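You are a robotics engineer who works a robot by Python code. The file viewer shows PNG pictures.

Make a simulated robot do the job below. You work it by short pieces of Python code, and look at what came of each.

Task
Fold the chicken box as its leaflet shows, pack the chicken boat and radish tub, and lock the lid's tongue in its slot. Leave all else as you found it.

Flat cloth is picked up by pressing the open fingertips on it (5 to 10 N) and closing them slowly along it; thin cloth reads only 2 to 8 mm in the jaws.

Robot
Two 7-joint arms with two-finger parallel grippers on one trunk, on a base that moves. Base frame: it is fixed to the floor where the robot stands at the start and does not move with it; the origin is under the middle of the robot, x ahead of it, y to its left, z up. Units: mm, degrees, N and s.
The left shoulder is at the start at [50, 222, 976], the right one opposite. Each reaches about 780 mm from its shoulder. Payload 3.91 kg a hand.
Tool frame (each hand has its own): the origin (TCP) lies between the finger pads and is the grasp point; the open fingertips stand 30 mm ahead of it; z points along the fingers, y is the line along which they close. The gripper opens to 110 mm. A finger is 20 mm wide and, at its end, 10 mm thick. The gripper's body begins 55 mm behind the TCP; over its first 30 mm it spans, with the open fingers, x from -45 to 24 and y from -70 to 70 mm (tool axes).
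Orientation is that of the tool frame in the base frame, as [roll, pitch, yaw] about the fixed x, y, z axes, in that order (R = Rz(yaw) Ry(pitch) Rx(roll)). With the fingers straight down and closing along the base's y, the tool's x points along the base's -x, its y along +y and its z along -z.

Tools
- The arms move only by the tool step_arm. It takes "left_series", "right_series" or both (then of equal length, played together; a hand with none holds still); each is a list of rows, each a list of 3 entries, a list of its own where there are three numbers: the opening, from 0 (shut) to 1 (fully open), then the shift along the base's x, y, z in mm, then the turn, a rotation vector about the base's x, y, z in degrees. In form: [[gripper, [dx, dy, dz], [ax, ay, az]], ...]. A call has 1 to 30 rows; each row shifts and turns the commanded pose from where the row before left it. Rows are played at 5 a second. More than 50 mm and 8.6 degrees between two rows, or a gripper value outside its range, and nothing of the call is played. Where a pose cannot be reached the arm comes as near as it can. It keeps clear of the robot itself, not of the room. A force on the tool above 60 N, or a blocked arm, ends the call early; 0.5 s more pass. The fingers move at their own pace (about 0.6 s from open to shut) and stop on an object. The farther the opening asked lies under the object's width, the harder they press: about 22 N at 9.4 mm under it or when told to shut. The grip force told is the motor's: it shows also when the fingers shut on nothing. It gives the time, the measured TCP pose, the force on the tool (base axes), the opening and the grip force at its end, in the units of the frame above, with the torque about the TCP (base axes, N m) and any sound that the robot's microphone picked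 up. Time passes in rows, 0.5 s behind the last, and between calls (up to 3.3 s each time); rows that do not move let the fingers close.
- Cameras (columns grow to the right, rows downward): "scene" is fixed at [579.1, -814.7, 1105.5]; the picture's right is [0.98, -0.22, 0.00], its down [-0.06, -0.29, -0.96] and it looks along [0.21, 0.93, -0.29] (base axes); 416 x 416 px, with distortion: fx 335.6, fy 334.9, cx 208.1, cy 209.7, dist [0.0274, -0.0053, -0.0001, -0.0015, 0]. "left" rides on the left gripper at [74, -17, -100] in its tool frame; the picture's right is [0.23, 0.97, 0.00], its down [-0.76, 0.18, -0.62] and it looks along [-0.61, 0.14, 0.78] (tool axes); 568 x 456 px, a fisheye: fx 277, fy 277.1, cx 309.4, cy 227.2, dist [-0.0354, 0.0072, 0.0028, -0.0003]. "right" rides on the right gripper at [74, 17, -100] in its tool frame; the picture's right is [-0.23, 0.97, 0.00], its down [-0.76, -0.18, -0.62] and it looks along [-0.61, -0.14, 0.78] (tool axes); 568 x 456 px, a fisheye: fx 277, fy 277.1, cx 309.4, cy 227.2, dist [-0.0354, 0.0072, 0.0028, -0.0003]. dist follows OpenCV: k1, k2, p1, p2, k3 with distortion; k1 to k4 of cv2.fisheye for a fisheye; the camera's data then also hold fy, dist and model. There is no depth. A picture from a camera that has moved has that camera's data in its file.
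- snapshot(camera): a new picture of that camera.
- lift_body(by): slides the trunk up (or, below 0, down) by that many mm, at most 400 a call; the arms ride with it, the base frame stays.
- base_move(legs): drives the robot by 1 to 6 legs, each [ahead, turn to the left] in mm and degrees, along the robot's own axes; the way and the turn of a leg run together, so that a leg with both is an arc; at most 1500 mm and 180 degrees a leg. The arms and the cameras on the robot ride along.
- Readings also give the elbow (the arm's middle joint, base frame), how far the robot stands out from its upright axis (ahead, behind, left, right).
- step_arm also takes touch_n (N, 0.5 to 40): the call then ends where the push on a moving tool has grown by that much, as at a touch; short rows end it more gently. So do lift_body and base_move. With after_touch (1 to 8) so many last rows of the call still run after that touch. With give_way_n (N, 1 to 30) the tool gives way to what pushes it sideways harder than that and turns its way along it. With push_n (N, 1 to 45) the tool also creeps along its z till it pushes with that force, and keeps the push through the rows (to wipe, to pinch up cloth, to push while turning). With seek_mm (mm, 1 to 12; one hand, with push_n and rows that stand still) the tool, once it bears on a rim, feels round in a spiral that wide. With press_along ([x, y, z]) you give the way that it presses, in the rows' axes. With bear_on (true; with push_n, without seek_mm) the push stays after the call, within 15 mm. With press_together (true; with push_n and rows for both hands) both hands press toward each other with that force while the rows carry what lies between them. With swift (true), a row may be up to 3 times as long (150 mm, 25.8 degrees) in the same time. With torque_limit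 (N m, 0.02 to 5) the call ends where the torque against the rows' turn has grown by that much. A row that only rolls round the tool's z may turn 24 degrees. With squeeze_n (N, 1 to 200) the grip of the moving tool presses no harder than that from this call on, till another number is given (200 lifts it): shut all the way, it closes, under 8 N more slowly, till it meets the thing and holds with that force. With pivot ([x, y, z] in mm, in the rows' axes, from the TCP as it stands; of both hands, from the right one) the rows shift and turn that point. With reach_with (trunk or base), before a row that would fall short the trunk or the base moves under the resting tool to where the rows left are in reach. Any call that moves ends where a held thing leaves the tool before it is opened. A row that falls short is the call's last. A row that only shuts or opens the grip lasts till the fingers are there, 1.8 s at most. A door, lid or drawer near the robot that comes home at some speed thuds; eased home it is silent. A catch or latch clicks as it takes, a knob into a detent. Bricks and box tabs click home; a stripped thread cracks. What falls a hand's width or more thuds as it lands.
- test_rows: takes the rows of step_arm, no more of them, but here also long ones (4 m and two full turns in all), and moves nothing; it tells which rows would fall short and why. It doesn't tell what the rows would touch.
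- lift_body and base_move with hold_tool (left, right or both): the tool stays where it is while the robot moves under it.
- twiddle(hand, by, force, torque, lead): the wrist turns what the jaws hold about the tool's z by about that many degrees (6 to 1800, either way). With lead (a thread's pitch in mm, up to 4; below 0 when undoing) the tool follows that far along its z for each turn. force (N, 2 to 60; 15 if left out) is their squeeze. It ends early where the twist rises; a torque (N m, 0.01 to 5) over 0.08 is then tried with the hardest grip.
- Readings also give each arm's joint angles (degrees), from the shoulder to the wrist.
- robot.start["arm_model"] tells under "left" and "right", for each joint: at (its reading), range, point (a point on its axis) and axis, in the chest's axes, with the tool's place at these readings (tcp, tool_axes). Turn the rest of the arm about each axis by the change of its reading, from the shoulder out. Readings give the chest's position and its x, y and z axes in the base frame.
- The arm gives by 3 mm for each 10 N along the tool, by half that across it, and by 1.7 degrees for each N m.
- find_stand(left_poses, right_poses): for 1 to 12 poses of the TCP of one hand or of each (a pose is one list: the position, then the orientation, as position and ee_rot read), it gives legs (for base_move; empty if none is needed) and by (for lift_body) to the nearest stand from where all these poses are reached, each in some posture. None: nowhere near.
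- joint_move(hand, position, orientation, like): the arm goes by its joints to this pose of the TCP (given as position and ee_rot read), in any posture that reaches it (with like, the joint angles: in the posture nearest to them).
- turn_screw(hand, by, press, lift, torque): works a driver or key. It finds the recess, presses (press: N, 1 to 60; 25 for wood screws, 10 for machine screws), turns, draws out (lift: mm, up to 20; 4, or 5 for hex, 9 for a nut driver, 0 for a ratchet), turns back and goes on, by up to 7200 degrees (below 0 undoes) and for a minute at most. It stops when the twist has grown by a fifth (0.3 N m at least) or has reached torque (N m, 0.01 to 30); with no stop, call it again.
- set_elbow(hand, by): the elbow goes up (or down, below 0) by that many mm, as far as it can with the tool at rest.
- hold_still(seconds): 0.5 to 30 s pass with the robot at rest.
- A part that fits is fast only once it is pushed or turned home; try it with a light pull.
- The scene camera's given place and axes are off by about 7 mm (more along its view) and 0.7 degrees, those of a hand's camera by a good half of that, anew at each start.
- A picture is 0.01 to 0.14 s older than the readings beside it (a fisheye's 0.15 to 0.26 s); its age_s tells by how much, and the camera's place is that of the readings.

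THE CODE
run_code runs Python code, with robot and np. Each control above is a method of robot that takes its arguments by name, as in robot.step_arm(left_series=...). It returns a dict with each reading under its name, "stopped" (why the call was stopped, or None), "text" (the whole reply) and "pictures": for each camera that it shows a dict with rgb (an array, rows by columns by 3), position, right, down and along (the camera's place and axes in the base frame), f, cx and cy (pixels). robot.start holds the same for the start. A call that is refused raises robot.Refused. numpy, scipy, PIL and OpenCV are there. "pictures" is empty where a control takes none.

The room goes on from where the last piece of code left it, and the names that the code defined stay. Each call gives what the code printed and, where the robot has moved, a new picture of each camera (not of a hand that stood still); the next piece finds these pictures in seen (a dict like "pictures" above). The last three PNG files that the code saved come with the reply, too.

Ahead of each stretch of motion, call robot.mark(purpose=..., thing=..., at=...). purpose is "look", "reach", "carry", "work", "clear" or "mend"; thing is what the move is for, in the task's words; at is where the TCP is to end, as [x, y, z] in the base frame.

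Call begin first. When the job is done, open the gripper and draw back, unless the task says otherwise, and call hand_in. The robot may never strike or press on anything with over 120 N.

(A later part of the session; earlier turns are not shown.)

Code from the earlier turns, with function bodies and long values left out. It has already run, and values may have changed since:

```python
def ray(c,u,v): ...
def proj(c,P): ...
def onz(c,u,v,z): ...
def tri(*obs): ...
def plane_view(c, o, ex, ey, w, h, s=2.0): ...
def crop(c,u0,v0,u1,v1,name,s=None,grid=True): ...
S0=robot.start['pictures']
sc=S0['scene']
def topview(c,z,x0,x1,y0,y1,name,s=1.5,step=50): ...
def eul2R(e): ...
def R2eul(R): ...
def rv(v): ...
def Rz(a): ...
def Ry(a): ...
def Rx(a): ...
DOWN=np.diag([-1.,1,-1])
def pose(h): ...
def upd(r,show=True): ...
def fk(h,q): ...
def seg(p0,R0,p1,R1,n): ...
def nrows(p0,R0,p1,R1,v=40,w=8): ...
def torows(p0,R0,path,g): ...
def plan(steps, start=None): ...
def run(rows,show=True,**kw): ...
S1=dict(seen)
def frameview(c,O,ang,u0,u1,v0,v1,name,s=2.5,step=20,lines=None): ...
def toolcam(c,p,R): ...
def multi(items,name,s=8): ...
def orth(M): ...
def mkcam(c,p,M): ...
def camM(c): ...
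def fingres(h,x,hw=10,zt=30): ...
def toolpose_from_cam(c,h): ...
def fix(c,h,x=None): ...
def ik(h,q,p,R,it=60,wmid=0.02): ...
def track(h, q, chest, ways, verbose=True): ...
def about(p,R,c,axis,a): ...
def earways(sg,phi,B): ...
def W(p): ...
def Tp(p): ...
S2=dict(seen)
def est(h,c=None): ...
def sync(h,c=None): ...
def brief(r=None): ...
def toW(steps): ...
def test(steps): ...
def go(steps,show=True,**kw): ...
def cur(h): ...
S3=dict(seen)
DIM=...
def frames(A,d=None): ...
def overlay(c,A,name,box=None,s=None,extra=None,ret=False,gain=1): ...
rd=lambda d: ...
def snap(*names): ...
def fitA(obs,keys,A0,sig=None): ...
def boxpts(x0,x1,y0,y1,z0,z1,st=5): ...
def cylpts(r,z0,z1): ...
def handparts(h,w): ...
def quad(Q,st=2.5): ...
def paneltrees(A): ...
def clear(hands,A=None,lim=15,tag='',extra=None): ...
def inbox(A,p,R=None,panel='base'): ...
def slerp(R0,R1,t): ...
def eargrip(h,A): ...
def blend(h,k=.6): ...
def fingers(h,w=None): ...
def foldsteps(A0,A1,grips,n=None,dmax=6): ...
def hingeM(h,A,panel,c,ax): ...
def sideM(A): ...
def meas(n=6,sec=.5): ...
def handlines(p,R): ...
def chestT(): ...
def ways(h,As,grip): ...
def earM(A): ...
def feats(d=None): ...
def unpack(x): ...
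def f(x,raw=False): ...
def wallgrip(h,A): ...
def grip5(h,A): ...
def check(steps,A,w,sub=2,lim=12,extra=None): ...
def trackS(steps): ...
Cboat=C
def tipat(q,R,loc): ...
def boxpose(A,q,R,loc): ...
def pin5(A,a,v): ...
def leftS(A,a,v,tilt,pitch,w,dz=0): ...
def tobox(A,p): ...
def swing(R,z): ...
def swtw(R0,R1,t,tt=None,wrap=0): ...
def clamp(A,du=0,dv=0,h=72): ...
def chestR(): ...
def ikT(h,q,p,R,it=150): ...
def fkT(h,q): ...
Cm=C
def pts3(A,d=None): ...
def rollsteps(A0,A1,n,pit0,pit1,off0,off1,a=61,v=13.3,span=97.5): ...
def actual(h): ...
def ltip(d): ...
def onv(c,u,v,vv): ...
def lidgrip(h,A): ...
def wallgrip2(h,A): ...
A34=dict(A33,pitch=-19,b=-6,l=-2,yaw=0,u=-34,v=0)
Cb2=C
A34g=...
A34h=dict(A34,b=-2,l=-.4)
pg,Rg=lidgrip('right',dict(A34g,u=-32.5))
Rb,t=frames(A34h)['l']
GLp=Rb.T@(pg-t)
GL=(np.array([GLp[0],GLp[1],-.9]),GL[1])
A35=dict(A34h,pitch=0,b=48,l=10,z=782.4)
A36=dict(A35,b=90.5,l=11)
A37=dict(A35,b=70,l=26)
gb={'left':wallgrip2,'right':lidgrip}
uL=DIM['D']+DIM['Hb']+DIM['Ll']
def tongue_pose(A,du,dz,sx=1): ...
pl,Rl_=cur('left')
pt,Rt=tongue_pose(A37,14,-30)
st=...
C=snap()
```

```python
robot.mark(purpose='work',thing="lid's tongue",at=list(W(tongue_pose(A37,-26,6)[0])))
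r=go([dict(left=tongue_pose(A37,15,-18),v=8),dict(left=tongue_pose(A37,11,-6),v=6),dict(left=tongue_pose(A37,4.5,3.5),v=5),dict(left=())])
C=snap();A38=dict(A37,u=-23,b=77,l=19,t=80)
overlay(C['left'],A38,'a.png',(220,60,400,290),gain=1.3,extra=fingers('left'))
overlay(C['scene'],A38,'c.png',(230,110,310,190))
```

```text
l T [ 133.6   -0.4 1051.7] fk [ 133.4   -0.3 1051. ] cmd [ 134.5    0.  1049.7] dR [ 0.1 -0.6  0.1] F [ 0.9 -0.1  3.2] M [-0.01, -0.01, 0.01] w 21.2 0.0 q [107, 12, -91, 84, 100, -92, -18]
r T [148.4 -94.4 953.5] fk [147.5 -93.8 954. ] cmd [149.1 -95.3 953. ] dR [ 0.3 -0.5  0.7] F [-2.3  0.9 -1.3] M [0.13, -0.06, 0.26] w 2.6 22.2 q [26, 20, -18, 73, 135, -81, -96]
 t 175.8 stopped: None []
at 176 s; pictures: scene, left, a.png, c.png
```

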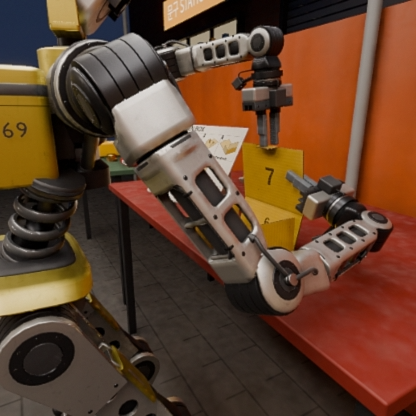

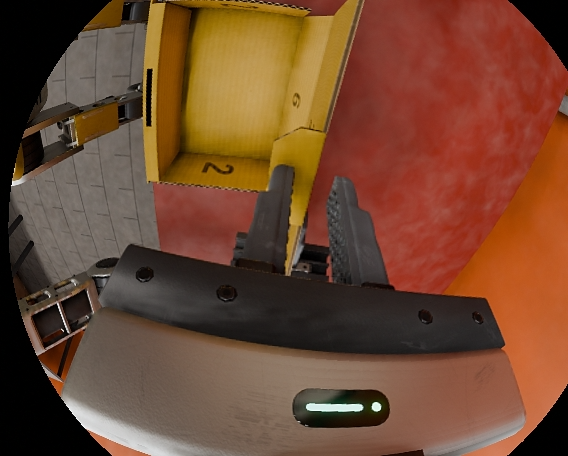

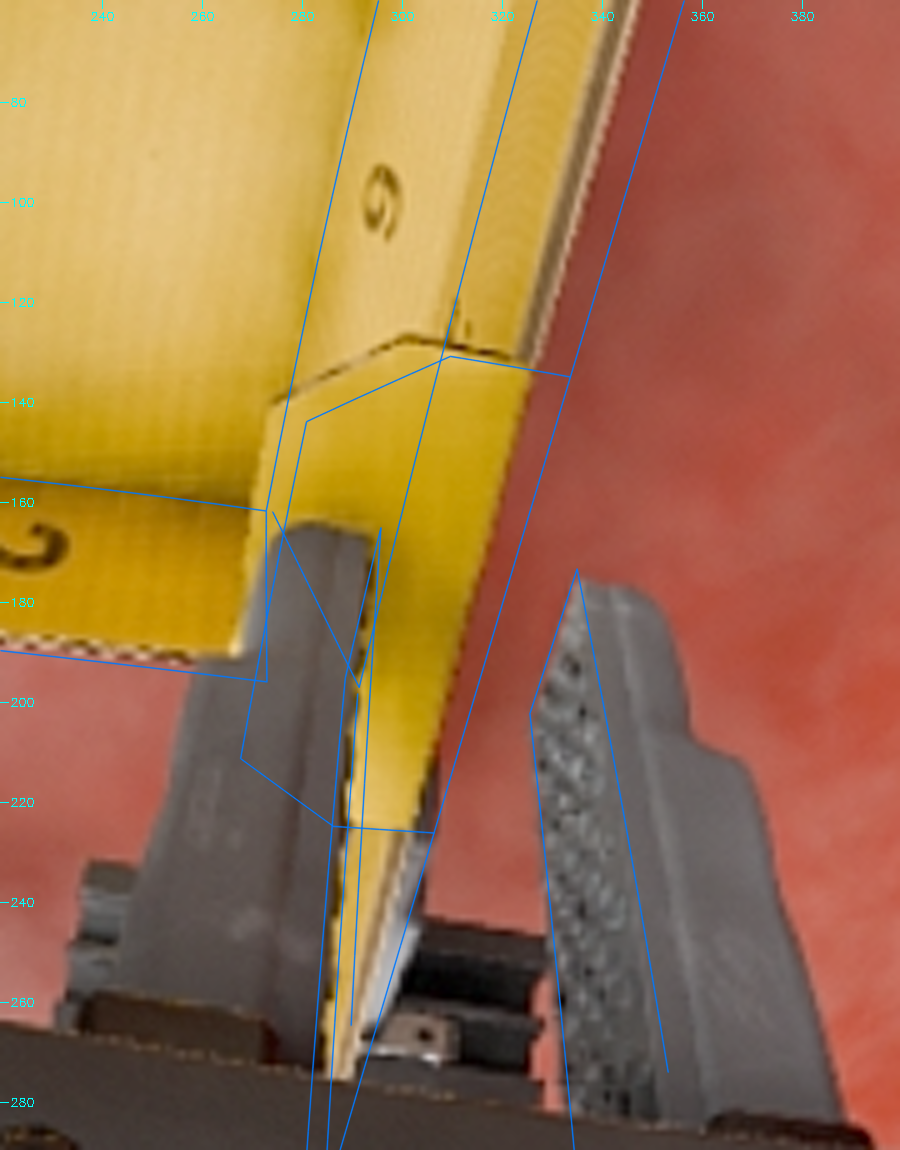

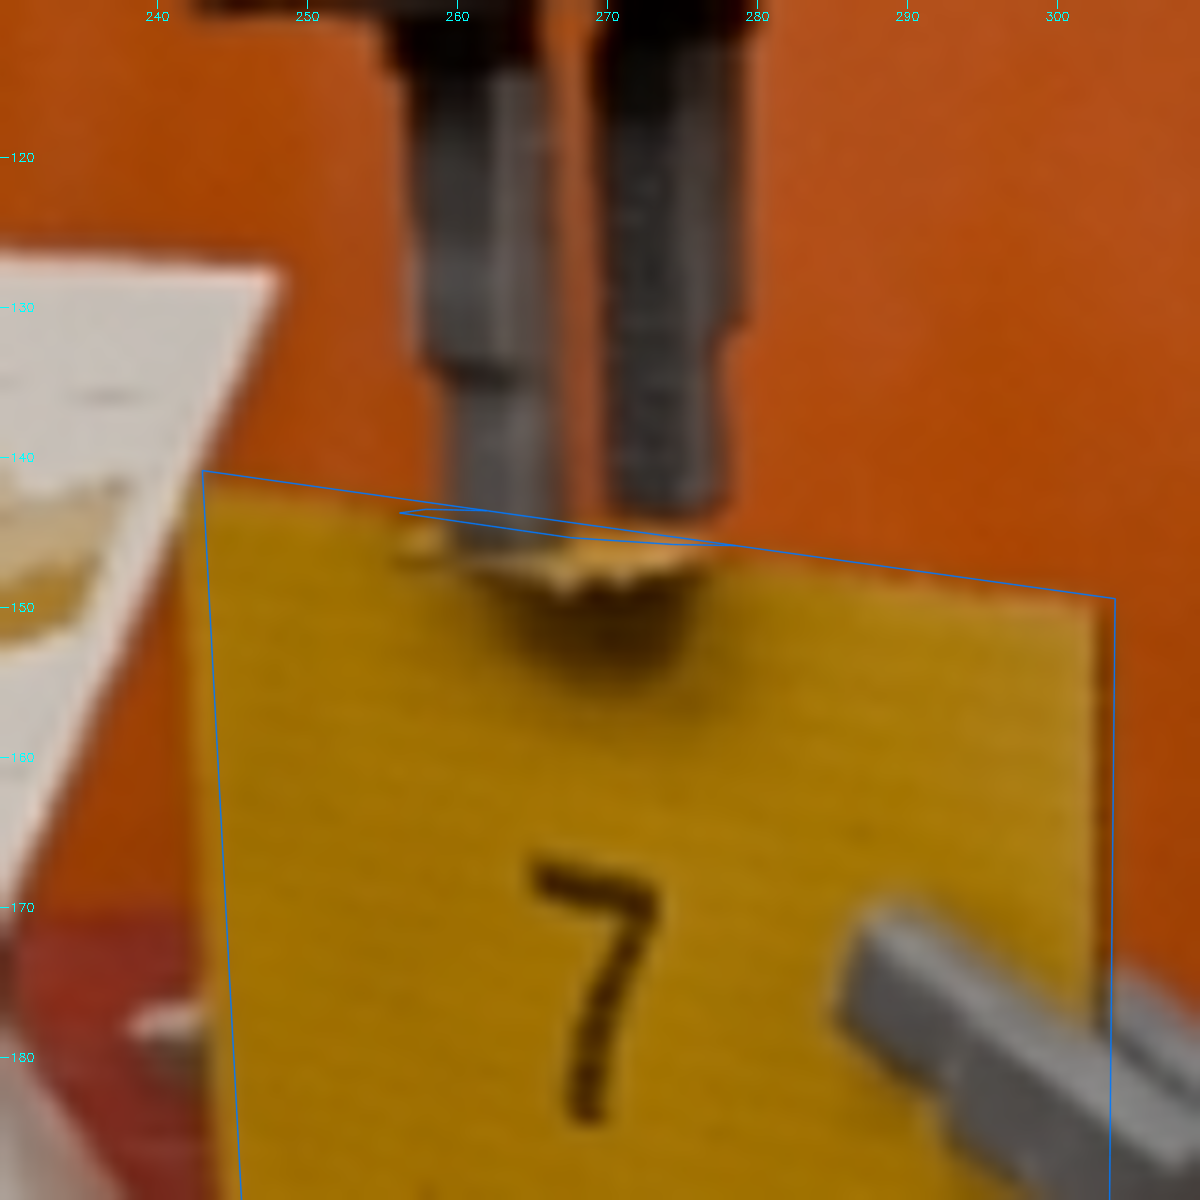

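```python
r=go([dict(left=(*tongue_pose(A37,-4,6),25/110),v=4),dict(left=tongue_pose(A37,-24,6.5),v=5),dict(left=())],touch_n=9)
C=snap()
crop(C['left'],230,80,390,290,'a.png')
crop(C['scene'],230,110,310,190,'c.png')
```

```text
l T [ 133.3   -0.9 1021.2] fk [ 133.4   -0.5 1020.6] cmd [ 134.5    0.  1021. ] dR [ 0.2 -0.2  0.1] F [-1.9 -1.9  0.1] M [-0.01, 0.01, 0.01] w 25.4 1.0 q [105, 12, -94, 86, 98, -89, -17]
r T [149.2 -93.6 953.6] fk [148.8 -94.4 954. ] cmd [149.1 -95.3 953. ] dR [ 0.3  0.1 -0.1] F [1.4 0.9 0.2] M [0.11, 0.22, -0.05] w 2.3 21.9 q [26, 20, -18, 74, 135, -80, -95]
 t 178.1 stopped: None []
at 178 s; pictures: scene, left, a.png, c.png
```

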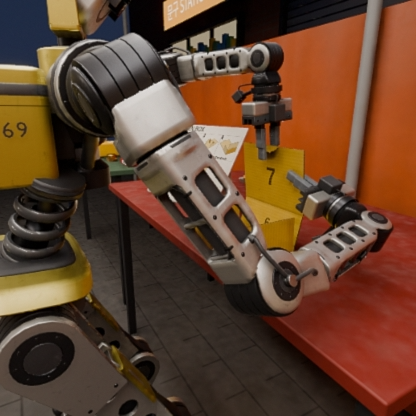

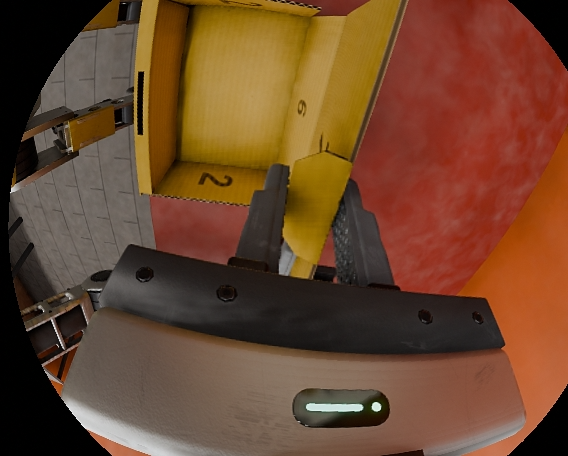

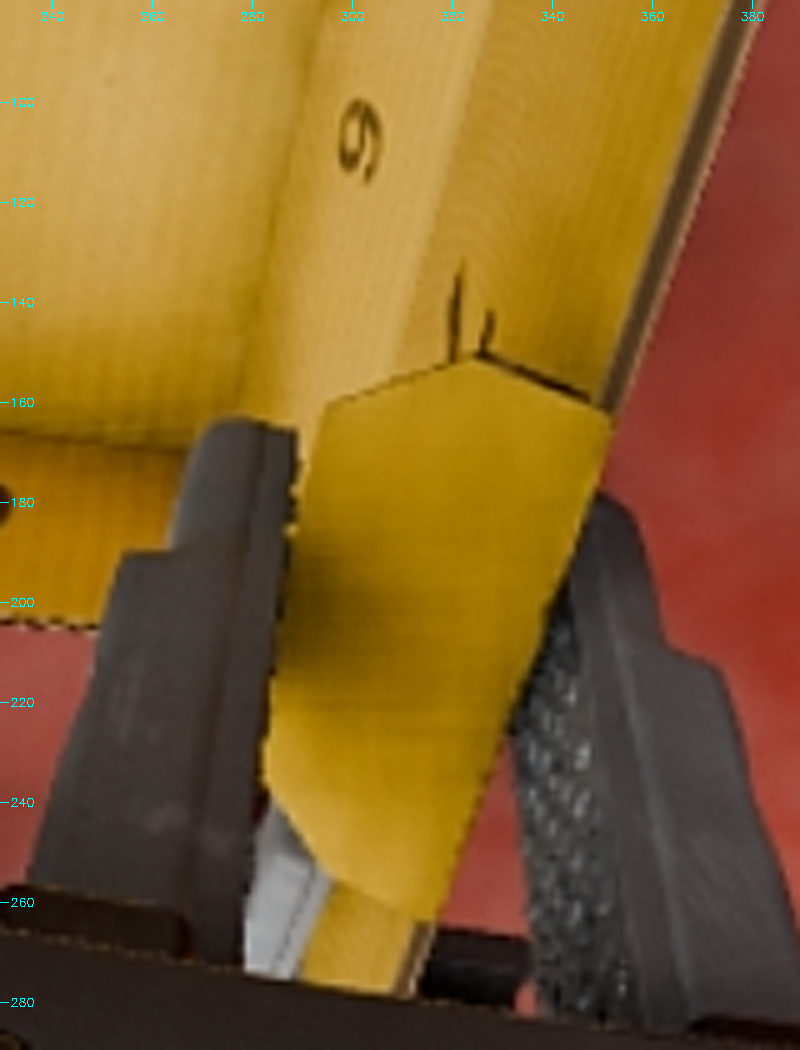

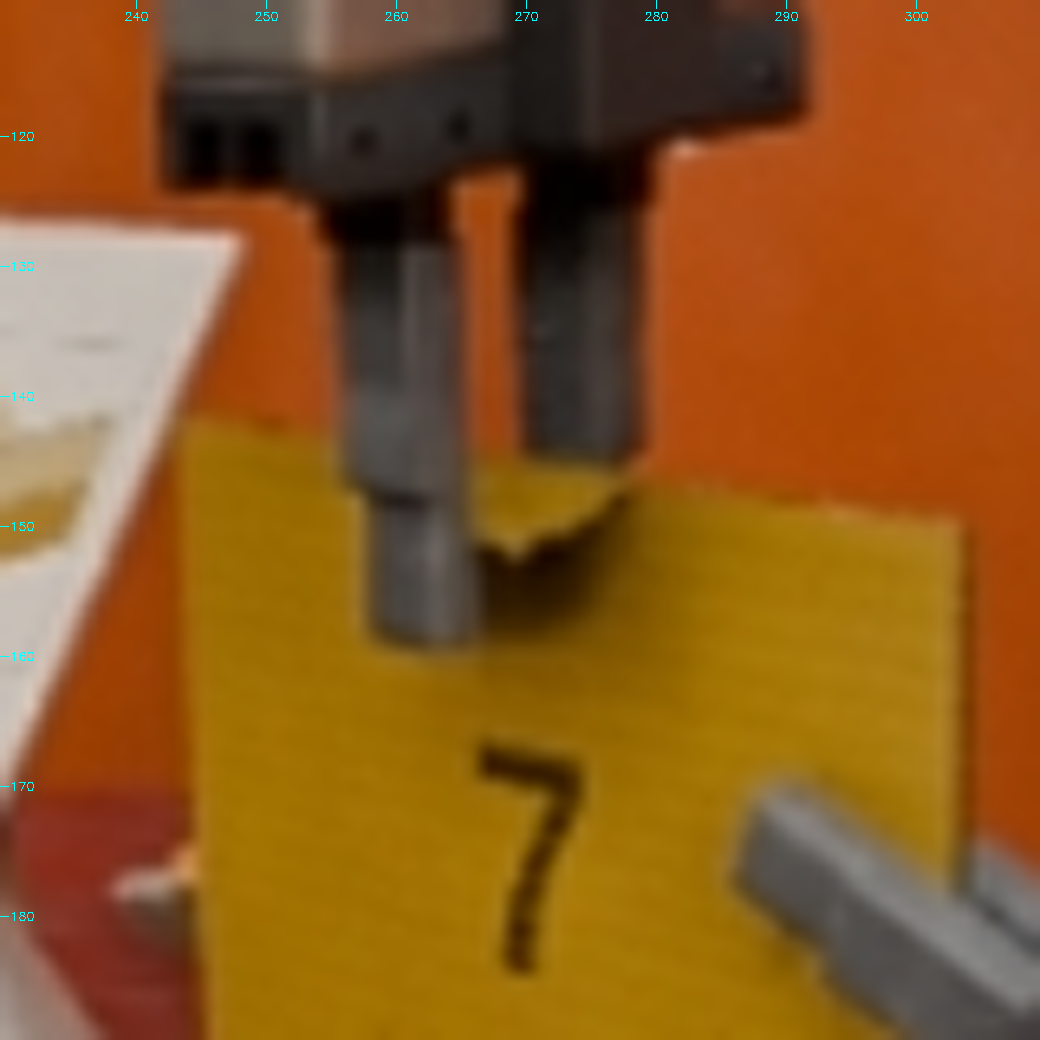

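```python
Ct=C
r=go([dict(left=(*tongue_pose(A37,-24,7.5),17/110),n=3)])
r=go([dict(left=(None,None,.55),n=2),dict(left=tongue_pose(A37,22,7.5),v=25),dict(left=())])
C=snap()
crop(C['left'],240,80,370,240,'a.png')
crop(C['scene'],230,110,310,190,'c.png')
crop(C['left'],130,0,370,200,'b.png')
```

```text
l T [ 132.9   -0.8 1021.1] fk [ 132.5   -0.8 1020.3] cmd [ 133.5   -0.  1020.9] dR [ 0.2 -0.2  0.1] F [-1.1  0.1  0. ] M [0.03, -0.01, -0.01] w 23.0 12.7 q [105, 12, -94, 86, 98, -89, -17]
r T [149.1 -93.6 953.6] fk [148.9 -94.9 953.6] cmd [149.1 -95.3 953. ] dR [ 0.3  0.2 -0.2] F [0.8 0.5 0.1] M [0.02, 0.23, -0.09] w 2.5 22.0 q [26, 20, -18, 74, 135, -80, -95]
 t 179.1 stopped: None []
l T [ 126.7   -1.3 1067.7] fk [ 127.3   -0.7 1068.1] cmd [ 128.7   -0.  1066.6] dR [ 0.2 -0.2  0.1] F [ 0.7 -0.3  0.8] M [0.01, 0.05, 0.02] w 61.1 0.0 q [108, 12, -90, 84, 102, -94, -17]
r T [148.8 -93.4 953.7] fk [148.9 -94.9 954.3] cmd [149.1 -95.3 953. ] dR [ 0.2  0.1 -0.1] F [-0.5  0.3  1.4] M [0.06, 0.17, 0.0] w 2.4 22.1 q [26, 20, -18, 74, 135, -81, -95]
 t 180.6 stopped: None []
at 181 s; pictures: scene, left, a.png, c.png, b.png
```

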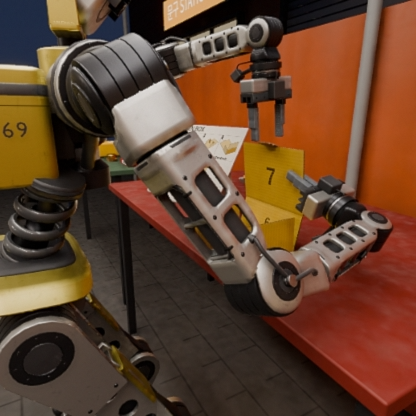

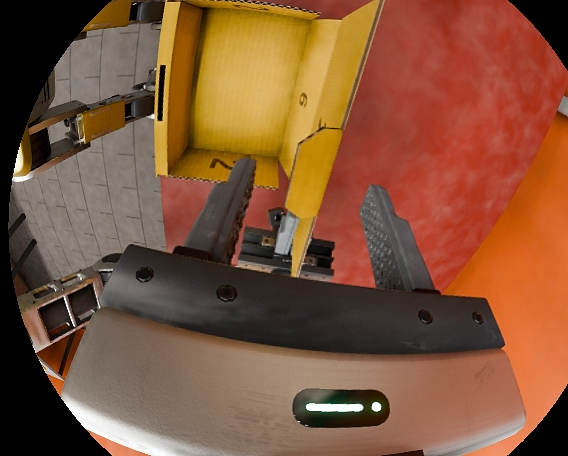

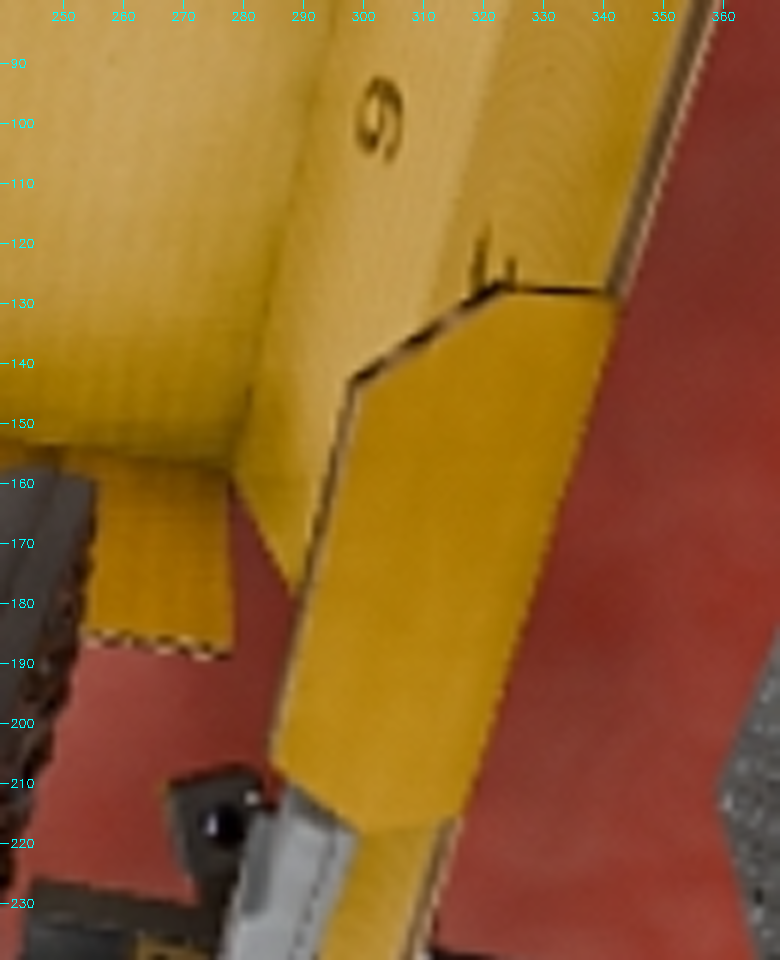

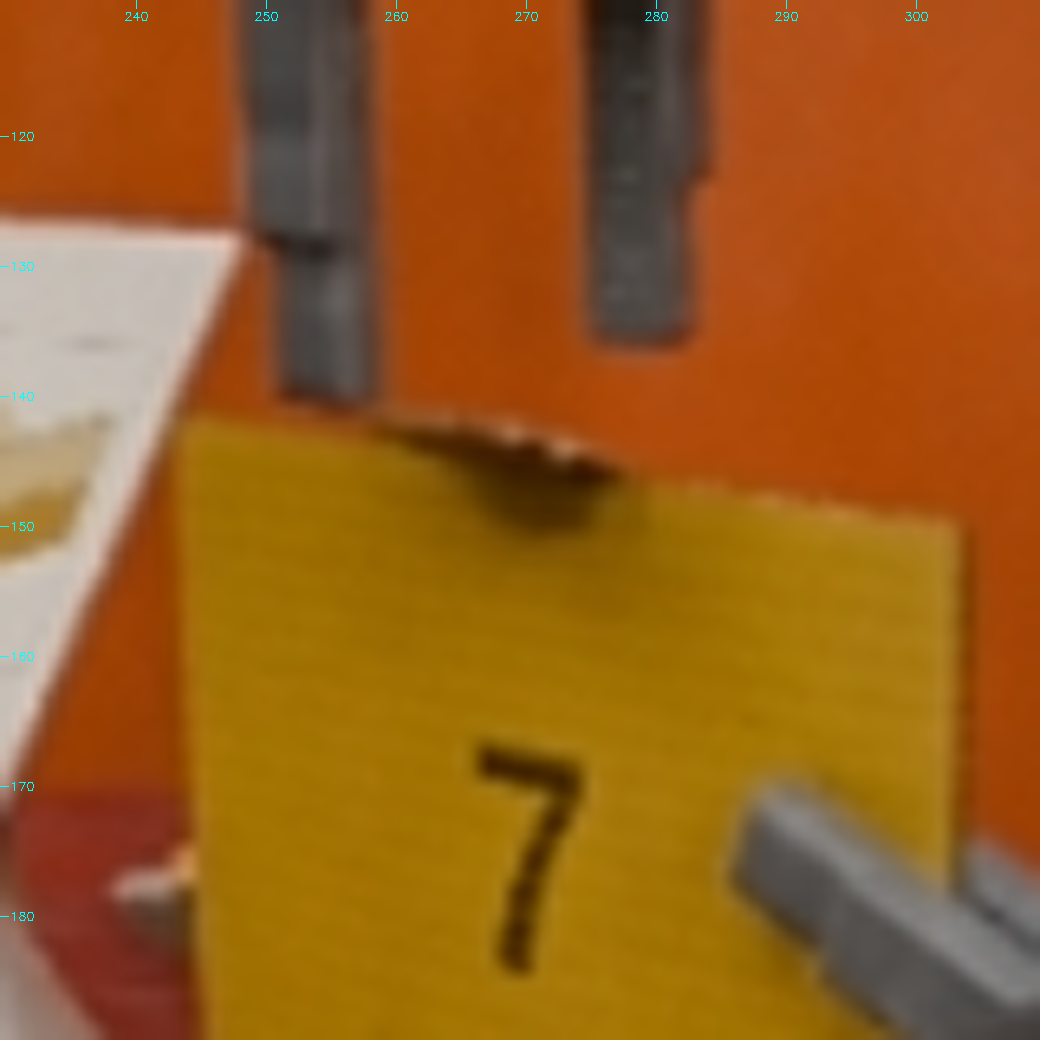

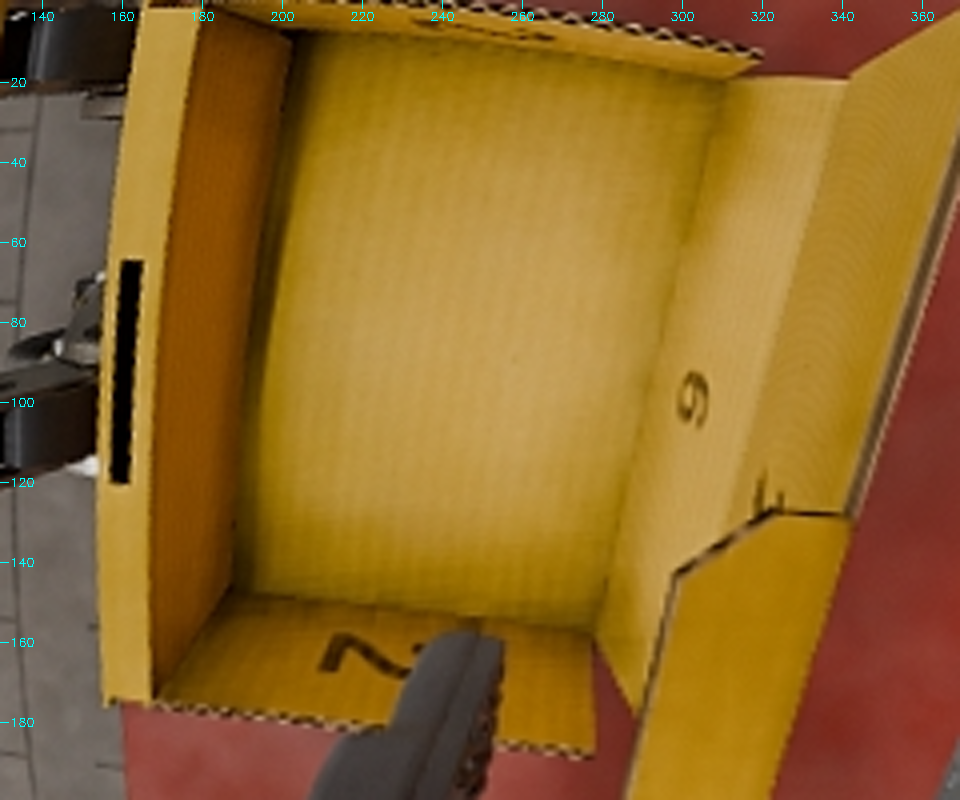

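```python
_feats2=feats
def feats(d=None):
    d=d or DIM;P=_feats2(d);uL=d['D']+d['Hb']+d['Ll']
    for n,g in(('L',1),('R',-1)):
        P['t1'+n]=('t',uL+d['t1'],g*d['Wt']);P['t2'+n]=('t',uL+d['Lt'],g*d['t2'])
    return P
DIM.update(t1=11,t2=21)
for Lt in(24,25,26):
    DIM['Lt']=Lt
    A39=fitA([(C['left'],dict(t0L=(340.5,128),t1L_=(323.5,128.5),t2L_=(299.5,144.5),t2R_=(285.5,207),t1R_=(300,219),tsL_=(162.5,64.5),tsR_=(159.5,120),fTR_=(155.5,176.5),sideBR=(278,187.5),sideBL=(319.5,14),baseBR=(278,158))),(C['scene'],dict(lidL=(243,142.3),lidR=(303,150),t2R_=(271.5,143)))],['u','v','yaw','b','l','t','sr','sl'],dict(A38,t=70))
DIM['Lt']=25
```

```text
{'u': -25.4, 'v': -1.3, 'yaw': -0.3, 'z': 782.4, 'pitch': 0.0, 'roll': 0.0, 'sl': 88.6, 'sr': 91.6, 'el': 80.0, 'er': 80.0, 'f': 91.4, 's': 90.0, 'i': 88.6, 'b': 75.3, 'l': 20.7, 't': 60.3}
res [[-1.7, 0.3], [1.1, 0.0], [0.4, -1.6], [-0.9, 0.4], [0.1, -2.9], [0.7, 0.8], [0.5, 0.7], [0.5, -0.6], [-0.8, -0.1], [-0.2, -0.1], [-1.9, 0.7], [0.6, -1.2], [1.4, -0.2], [-1.9, -1.7]]
{'u': -25.4, 'v': -1.2, 'yaw': -0.4, 'z': 782.4, 'pitch': 0.0, 'roll': 0.0, 'sl': 88.6, 'sr': 91.6, 'el': 80.0, 'er': 80.0, 'f': 91.4, 's': 90.0, 'i': 88.6, 'b': 74.2, 'l': 22.4, 't': 58.0}
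res [[-1.4, 0.2], [1.9, 0.0], [0.0, -1.4], [-1.3, 0.8], [0.8, -3.1], [0.8, 0.7], [0.5, 0.6], [0.4, -0.7], [-0.9, -0.1], [-0.2, -0.0], [-1.9, 0.7], [0.8, -0.9], [1.4, 0.1], [-2.0, -1.8]]
{'u': -25.4, 'v': -1.1, 'yaw': -0.4, 'z': 782.4, 'pitch': 0.0, 'roll': 0.0, 'sl': 88.6, 'sr': 91.6, 'el': 80.0, 'er': 80.0, 'f': 91.4, 's': 90.0, 'i': 88.6, 'b': 73.4, 'l': 23.5, 't': 56.0}
res [[-1.0, -0.0], [2.8, 0.1], [-0.1, -1.0], [-1.5, 1.3], [1.6, -3.2], [0.8, 0.6], [0.5, 0.6], [0.4, -0.7], [-0.9, -0.1], [-0.1, -0.0], [-2.0, 0.7], [0.9, -0.8], [1.5, 0.3], [-2.0, -2.1]]
at 181 s; pictures: none, as the robot has not moved
```

```python
robot.mark(purpose='work',thing="lid's tongue",at=list(W(tongue_pose(A37,-28,6)[0])))
r=go([dict(left=(*tongue_pose(A37,19,3),24/110),n=2),dict(left=tongue_pose(A37,-7,4),v=6),dict(left=(*tongue_pose(A37,-28,6.5),18.5/110),v=4),dict(left=())])
Ct2=snap()
r=go([dict(left=(None,None,.55),n=2),dict(left=tongue_pose(A37,20,7.5),v=25),dict(left=())])
C=snap()
multi([(Ct2['left'],270,140,370,290),(C['left'],270,100,370,240)],'a.png',s=7)
multi([(Ct2['scene'],245,125,295,170),(C['scene'],245,125,295,170)],'c.png',s=14)
```

```text
l T [ 134.1   -0.7 1015.8] fk [ 132.7   -0.7 1015.8] cmd [ 134.9   -0.  1017. ] dR [ 0.1 -0.3  0.1] F [ 0.1 -1.8 -0.6] M [0.01, 0.02, 0.0] w 18.7 2.0 q [104, 12, -93, 86, 98, -89, -16]
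r T [147.9 -95.4 952.9] fk [147.8 -93.8 953.5] cmd [149.1 -95.3 953. ] dR [ 0.3 -0.   0.1] F [-1.2  0.3  1.2] M [-0.07, 0.04, 0.07] w 2.4 21.9 q [26, 20, -18, 74, 135, -81, -95]
 t 184.5 stopped: None []
l T [ 126.8   -0.8 1065.5] fk [ 127.5    0.6 1065.8] cmd [ 128.9    0.  1064.7] dR [ 0.1 -0.2  0.1] F [-0.9  0.2  0.5] M [-0.02, 0.01, 0.0] w 60.4 0.1 q [109, 12, -91, 85, 102, -93, -17]
r T [148.2 -95.6 953. ] fk [148.6 -93.6 953.9] cmd [149.1 -95.3 953. ] dR [0.3 0.  0.1] F [-0.1 -0.6  1.1] M [0.04, 0.13, 0.04] w 2.4 21.5 q [26, 20, -18, 74, 135, -81, -95]
 t 186.0 stopped: None []
at 186 s; pictures: scene, a.png, c.png
```

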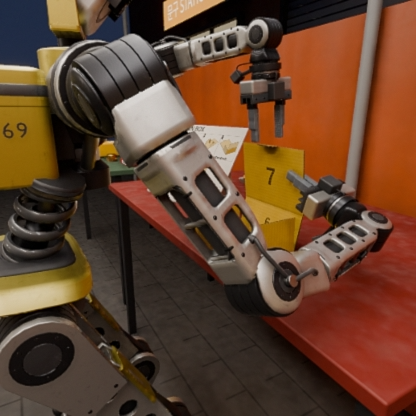

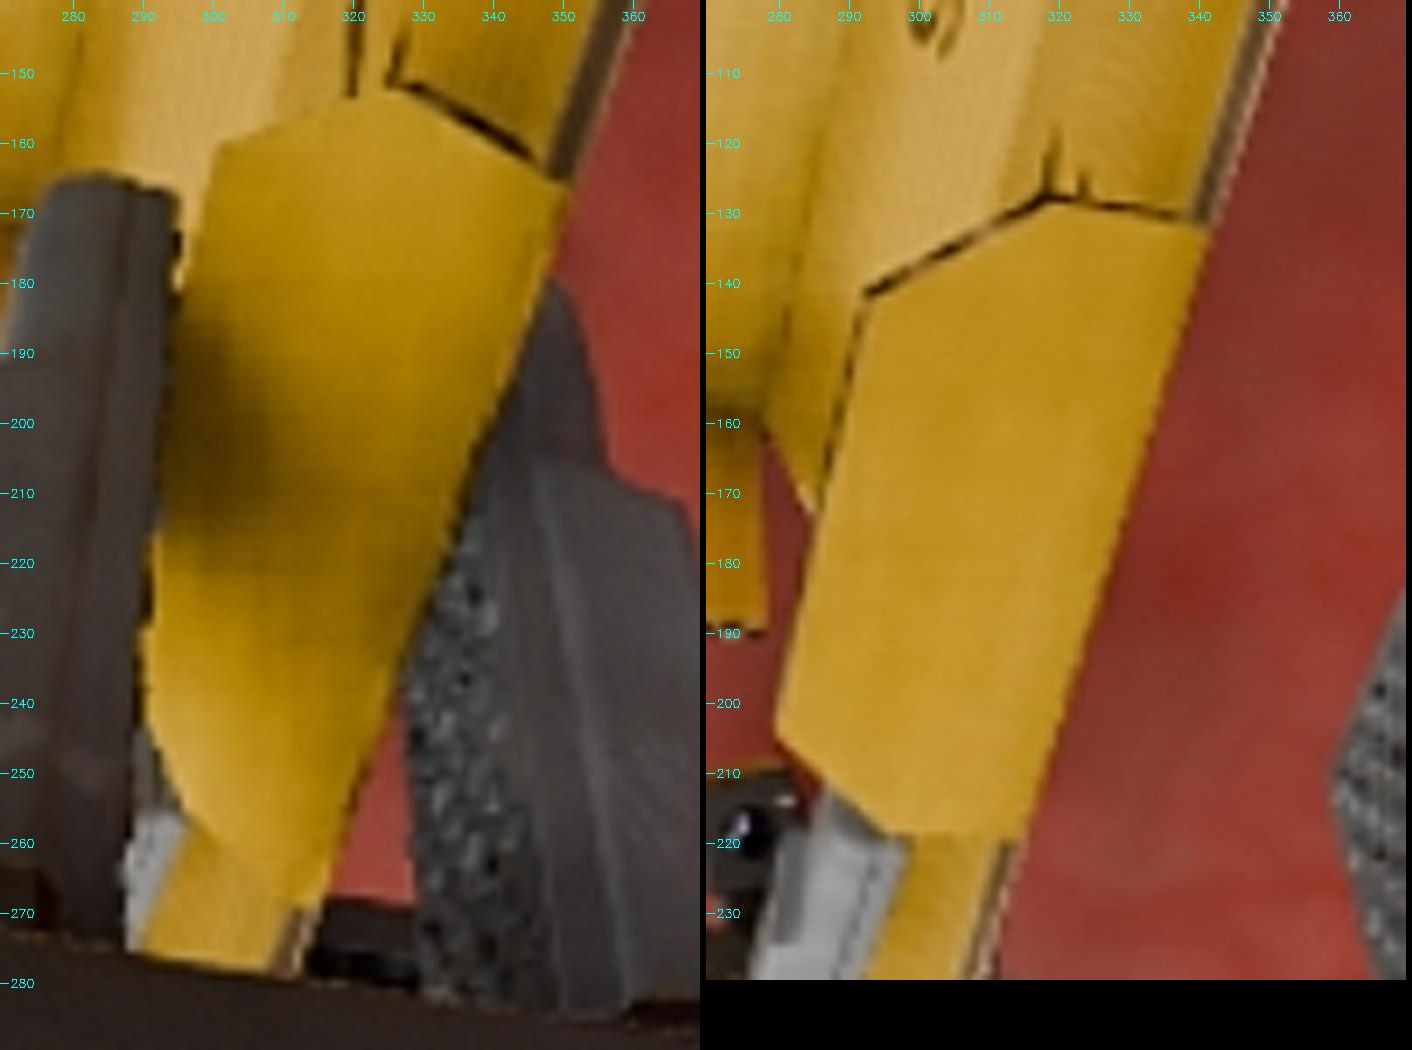

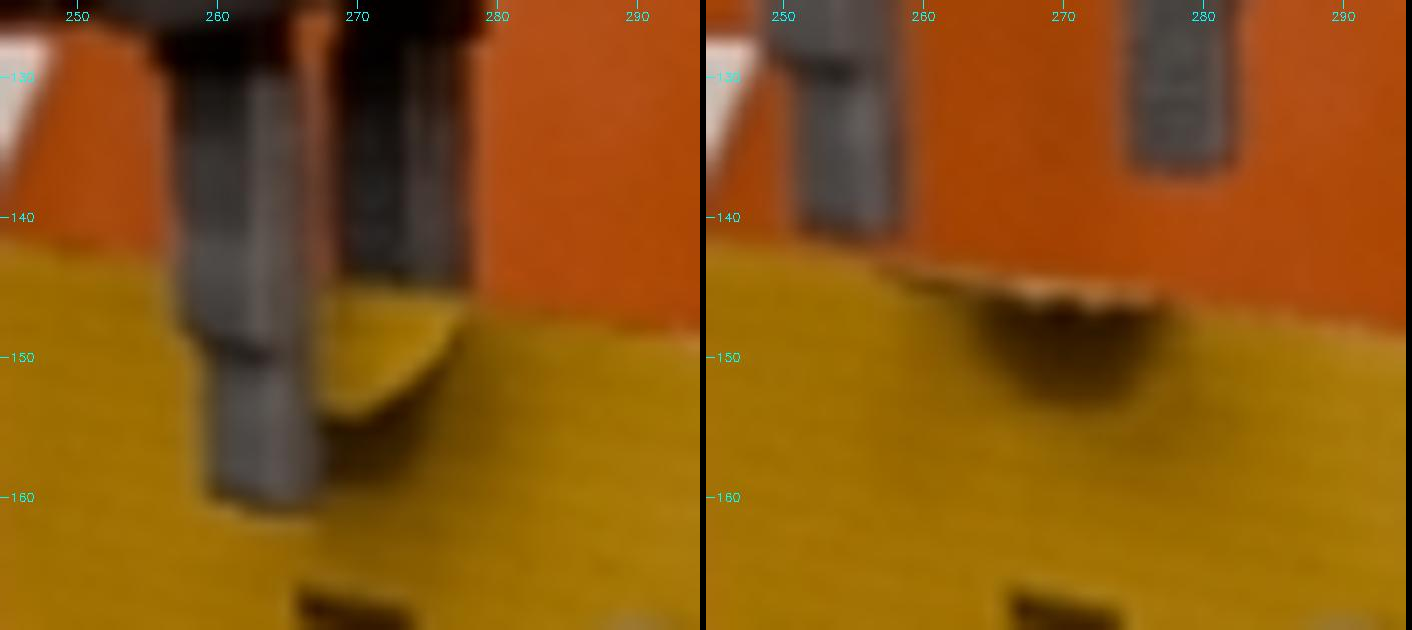

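```python
A39.update(t=72,b=74.5,l=21.5)
c=fix(S3['left'],'left')
print('wall base',[Tp(onz(c,*uv,0)) for uv in((383,80),(395,150),(413,250))])
print('legs right',[Tp(onz(c,*uv,0)) for uv in((517,152),(495,116),(430,217),(440,250))])
c=fix(S0['left'],'left')
print('legs',[Tp(onz(c,*uv,0)) for uv in((112,158),(149,158),(439,139),(489,153))],'wall',Tp(onz(c,300,268,0)))
c=fix(sc,'scene')
print('red corners',[Tp(onz(c,*uv,780.5)) for uv in((108,184),(386,405),(240,170),(300,187),(415,217))])
print('leg feet',[Tp(onz(c,*uv,0)) for uv in((132,334),(125,304),(89,238))])
g=tri((c,109,173),(Cboat['right'],349,66));print('green near corner',Tp(g[0]),g[1])
print('leaflet',[Tp(tri(a,b)[0]) for a,b in(((c,248.5,127.5),(fix(S2['right'],'right'),539,310)),((c,176.5,122.5),(fix(S1['left'],'left'),436,262)))])
print('laundry corner',Tp(tri((fix(S1['right'],'right'),37,169),(fix(S2['left'],'left'),371,49))[0]))
crop(S1['left'],430,100,568,300,'a.png');crop(Cb2['scene'],60,100,200,200,'b.png')
```

```text
wall base [array([  351.5, -2414. ,     0. ]), array([  646.5, -1444.5,     0. ]), array([ 800.2, -603.7,    0. ])]
legs right [array([ -15.2, -411.6,    0. ]), array([ -60.3, -634.4,    0. ]), array([ 580.1, -653.1,    0. ]), array([ 591.5, -437.5,    0. ])]
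legs [array([ -56.2, -634.5,   -0. ]), array([ -11.4, -411.9,    0. ]), array([ 13.9, 844.4,  -0. ]), array([  68.9, 1128.5,    0. ])] wall [717.3 200.8   0. ]
red corners [array([-41.1, 841.9, 780.5]), array([ -64.6, -461.8,  780.5]), array([658.1, 832.4, 780.5]), array([643.2, 377.5, 780.5]), array([650.3, -94.1, 780.5])]
leg feet [array([  9.1, 823.8,   0. ]), array([  59.6, 1107.4,    0. ]), array([  99.2, 2280.7,    0. ])]
green near corner [  13.6 1022.5  800.5] [6.5, 6.5]
leaflet [array([ 265.2,  249.4, 1042.3]), array([ 232.5,  707.4, 1042.6])]
laundry corner [-113.  -557.2  806.5]
at 186 s; pictures: a.png, b.png
```

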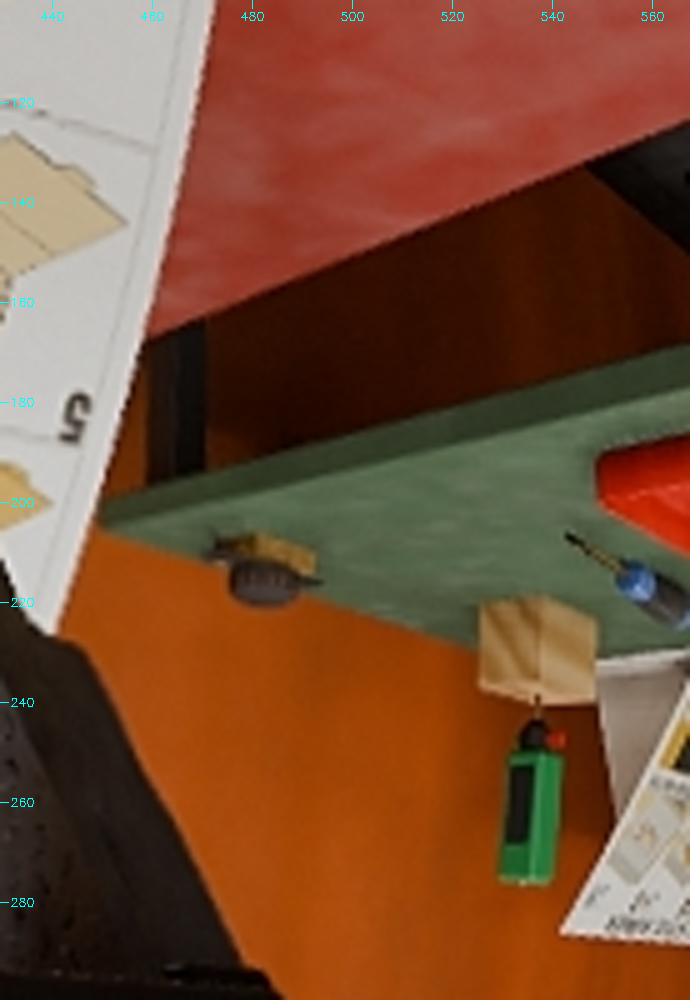

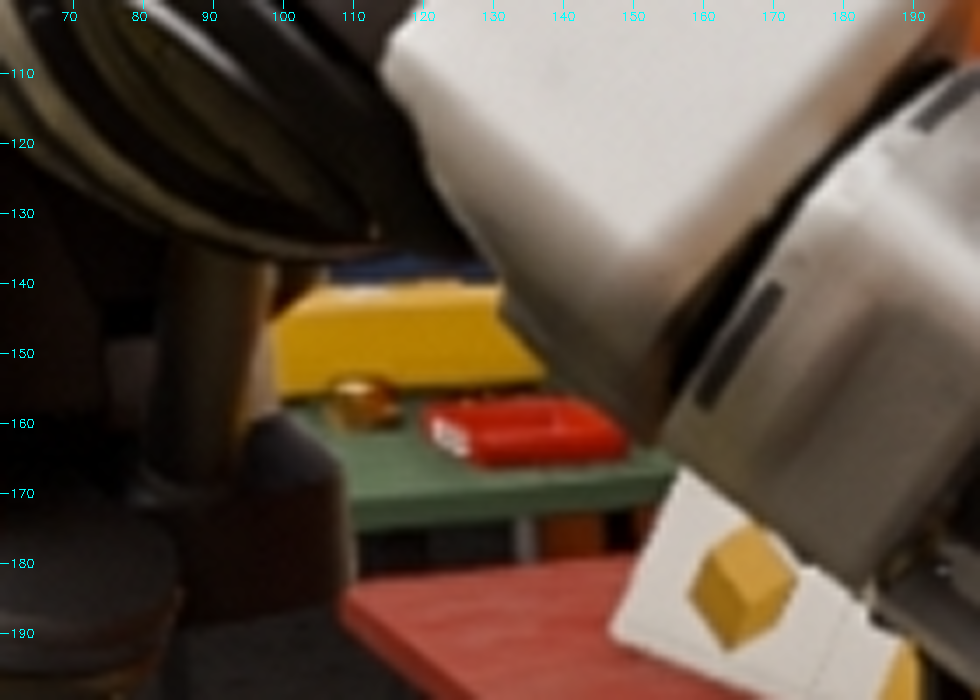

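```python
crop(Cboat['right'],65,180,165,290,'a.png');crop(Cm['right'],110,160,200,290,'b.png')
A40=dict(A39,u=-26,v=0,yaw=0,b=46,l=6)
A39c=dict(A37,t=72)
pl,Rl_=cur('left')
RLk=Rz(55)@Ry(-62)@DOWN@Rz(180)
pg,Rg=lidgrip('right',A40)
RRk=Rz(-75)@Ry(-35)@DOWN
st=[dict(left=(pl+[0,0,25],None))]+foldsteps(A39c,A40,{'right':lidgrip},n=8)
for i in range(1,9): st[i]['left']=(pl+[0,0,25]+(np.array([270,150,1170])-pl-[0,0,25])*i/8,swtw(Rl_,RLk,i/8));st[i]['w']=8.5
st+=[dict(right=(None,None,.5),n=2),dict(right=(pg-65*Rg[:,2]+[0,0,20],None)),dict(right=([120,-260,960],swtw(Rg,RRk,.5))),dict(right=([20,-500,980],RRk))]
trackS(st);test(st);check(st[9:],A40,dict(left=60,right=55),2)
```

```text
l 3 [117, 8, -97, 75, 92, -104, -41] err 0.0 margin 11 elbow [  -7.  248. 1260.]
l 7 [121, 5, -111, 68, 73, -104, -70] err 0.0 margin 11 elbow [ -13.  233. 1274.]
r 3 [31, 19, -19, 65, 135, -78, -82] err 0.0 margin 29 elbow [-110. -309.  894.]
r 7 [38, 16, -20, 51, 133, -76, -66] err 0.0 margin 31 elbow [ -82. -295.  911.]
r 11 [31, 77, -31, 119, 90, -53, 55] err 0.0 margin 25 elbow [-217. -507. 1069.]
r 12 [25, 98, -28, 123, 61, -93, 105] err 0.0 margin 21 elbow [-271. -516. 1165.]
41 every row is in reach
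0.0 hands 88
0.1 hands 88
1.0 r.cam-table 12; hands 125
1.1 r.cam-table -6; r.wrist-table 10; hands 164
2.0 hands 174
2.1 hands 212
3.0 hands 263
3.1 hands 298
at 186 s; pictures: scene, a.png, b.png
```

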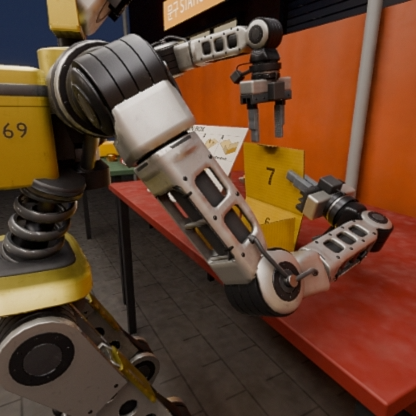

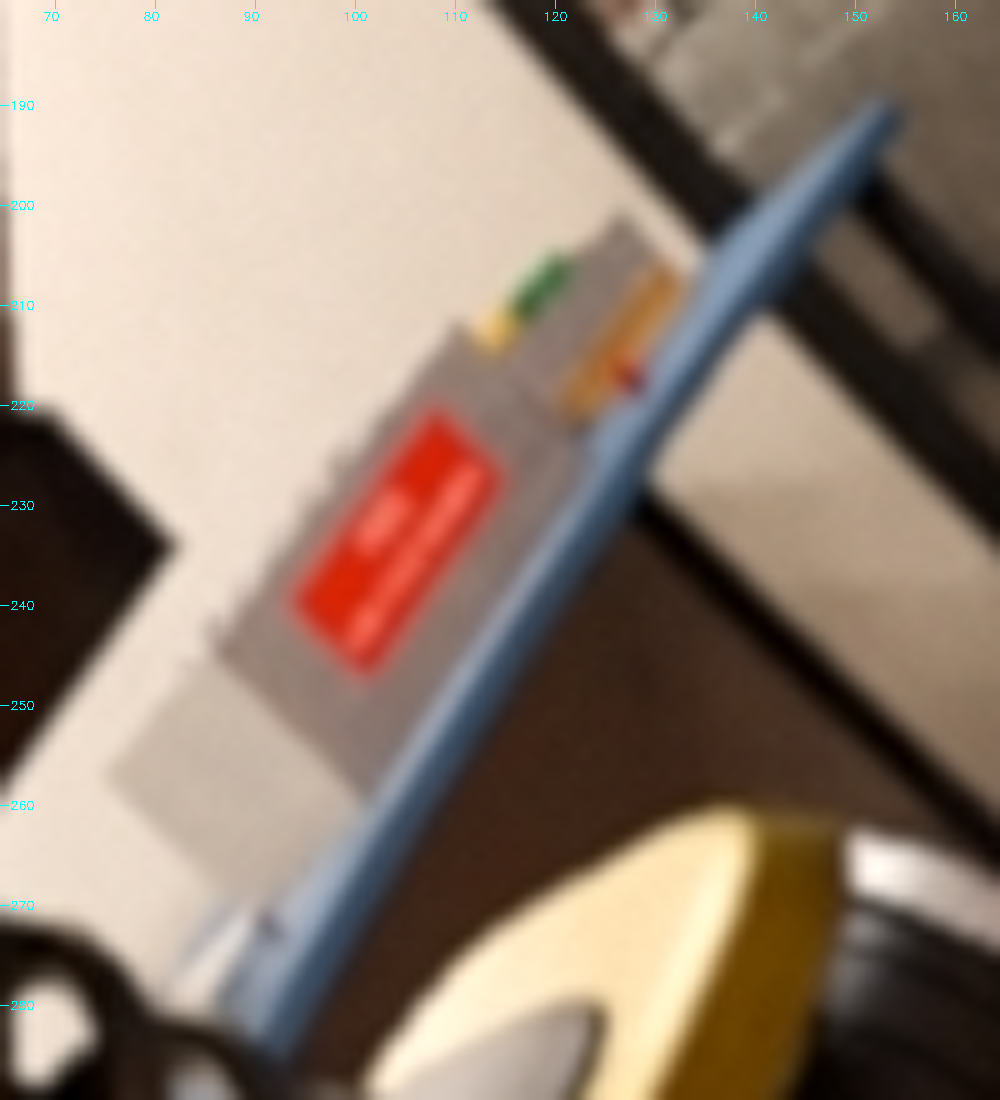

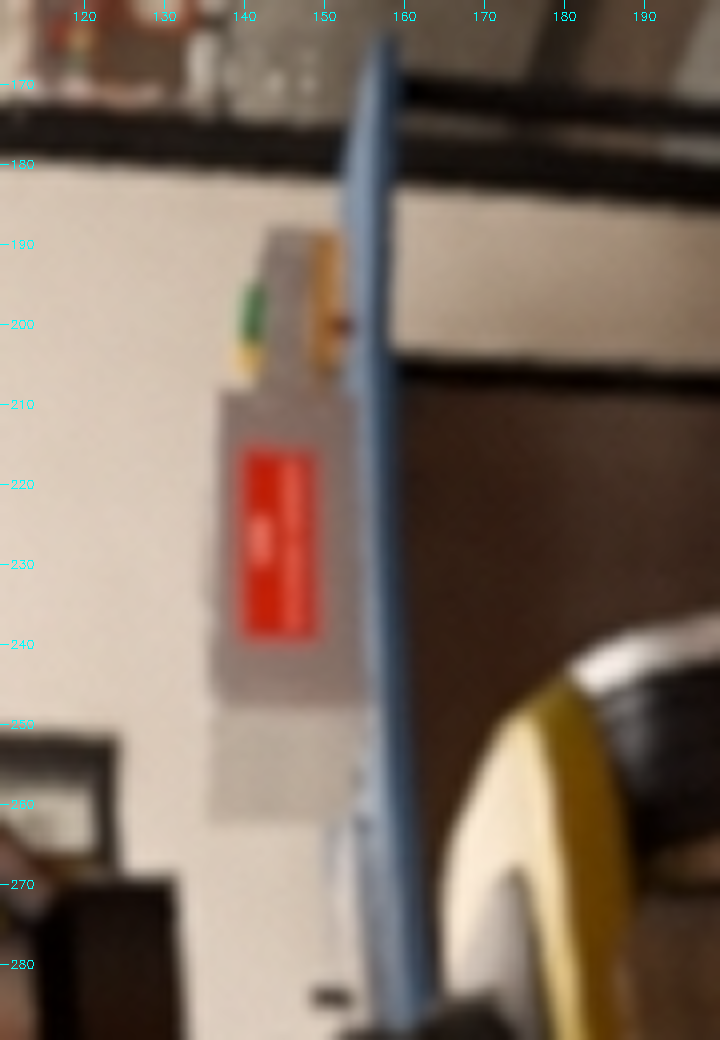

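```python
st=st[:9]+[dict(right=(None,None,.5),n=2),dict(right=(pg+[0,-60,12],None),v=30),dict(right=())]
check(st[9:],A40,dict(left=60,right=55),2)
robot.mark(purpose='clear',thing='lid of the chicken box',at=list(W(pg+[0,-60,12])))
r=go(st);C=snap();Cl1=C
u,v=proj(C['left'],W([538,555,796]))[0].astype(int)
crop(C['left'],u-60,v-50,u+60,v+50,'a.png')
```

```text
0.0 hands 88
0.1 hands 88
1.0 hands 122
1.1 r.cam-table 3; hands 160
2.0 r.cam-table 3; hands 160
2.1 r.cam-table 3; hands 160
l T [ 269.8  149.3 1170.2] fk [ 269.6  150.7 1169.9] cmd [ 270.  150. 1170.] dR [-0. -0.  0.] F [ 0.7 -0.   0.8] M [-0.02, -0.04, -0.02] w 60.4 0.1 q [122, 4, -118, 66, 70, -101, -76]
r T [ 250.1 -153.4  925.9] fk [ 250.2 -153.1  926.4] cmd [ 250.7 -155.3  926.6] dR [ 0.  -0.4  0.2] F [-0.3 -0.2 -0.1] M [-0.02, -0.03, -0.03] w 55.6 0.3 q [42, 22, -24, 45, 140, -80, -62]
 t 191.4 stopped: None []
at 191 s; pictures: scene, right, left, a.png
```

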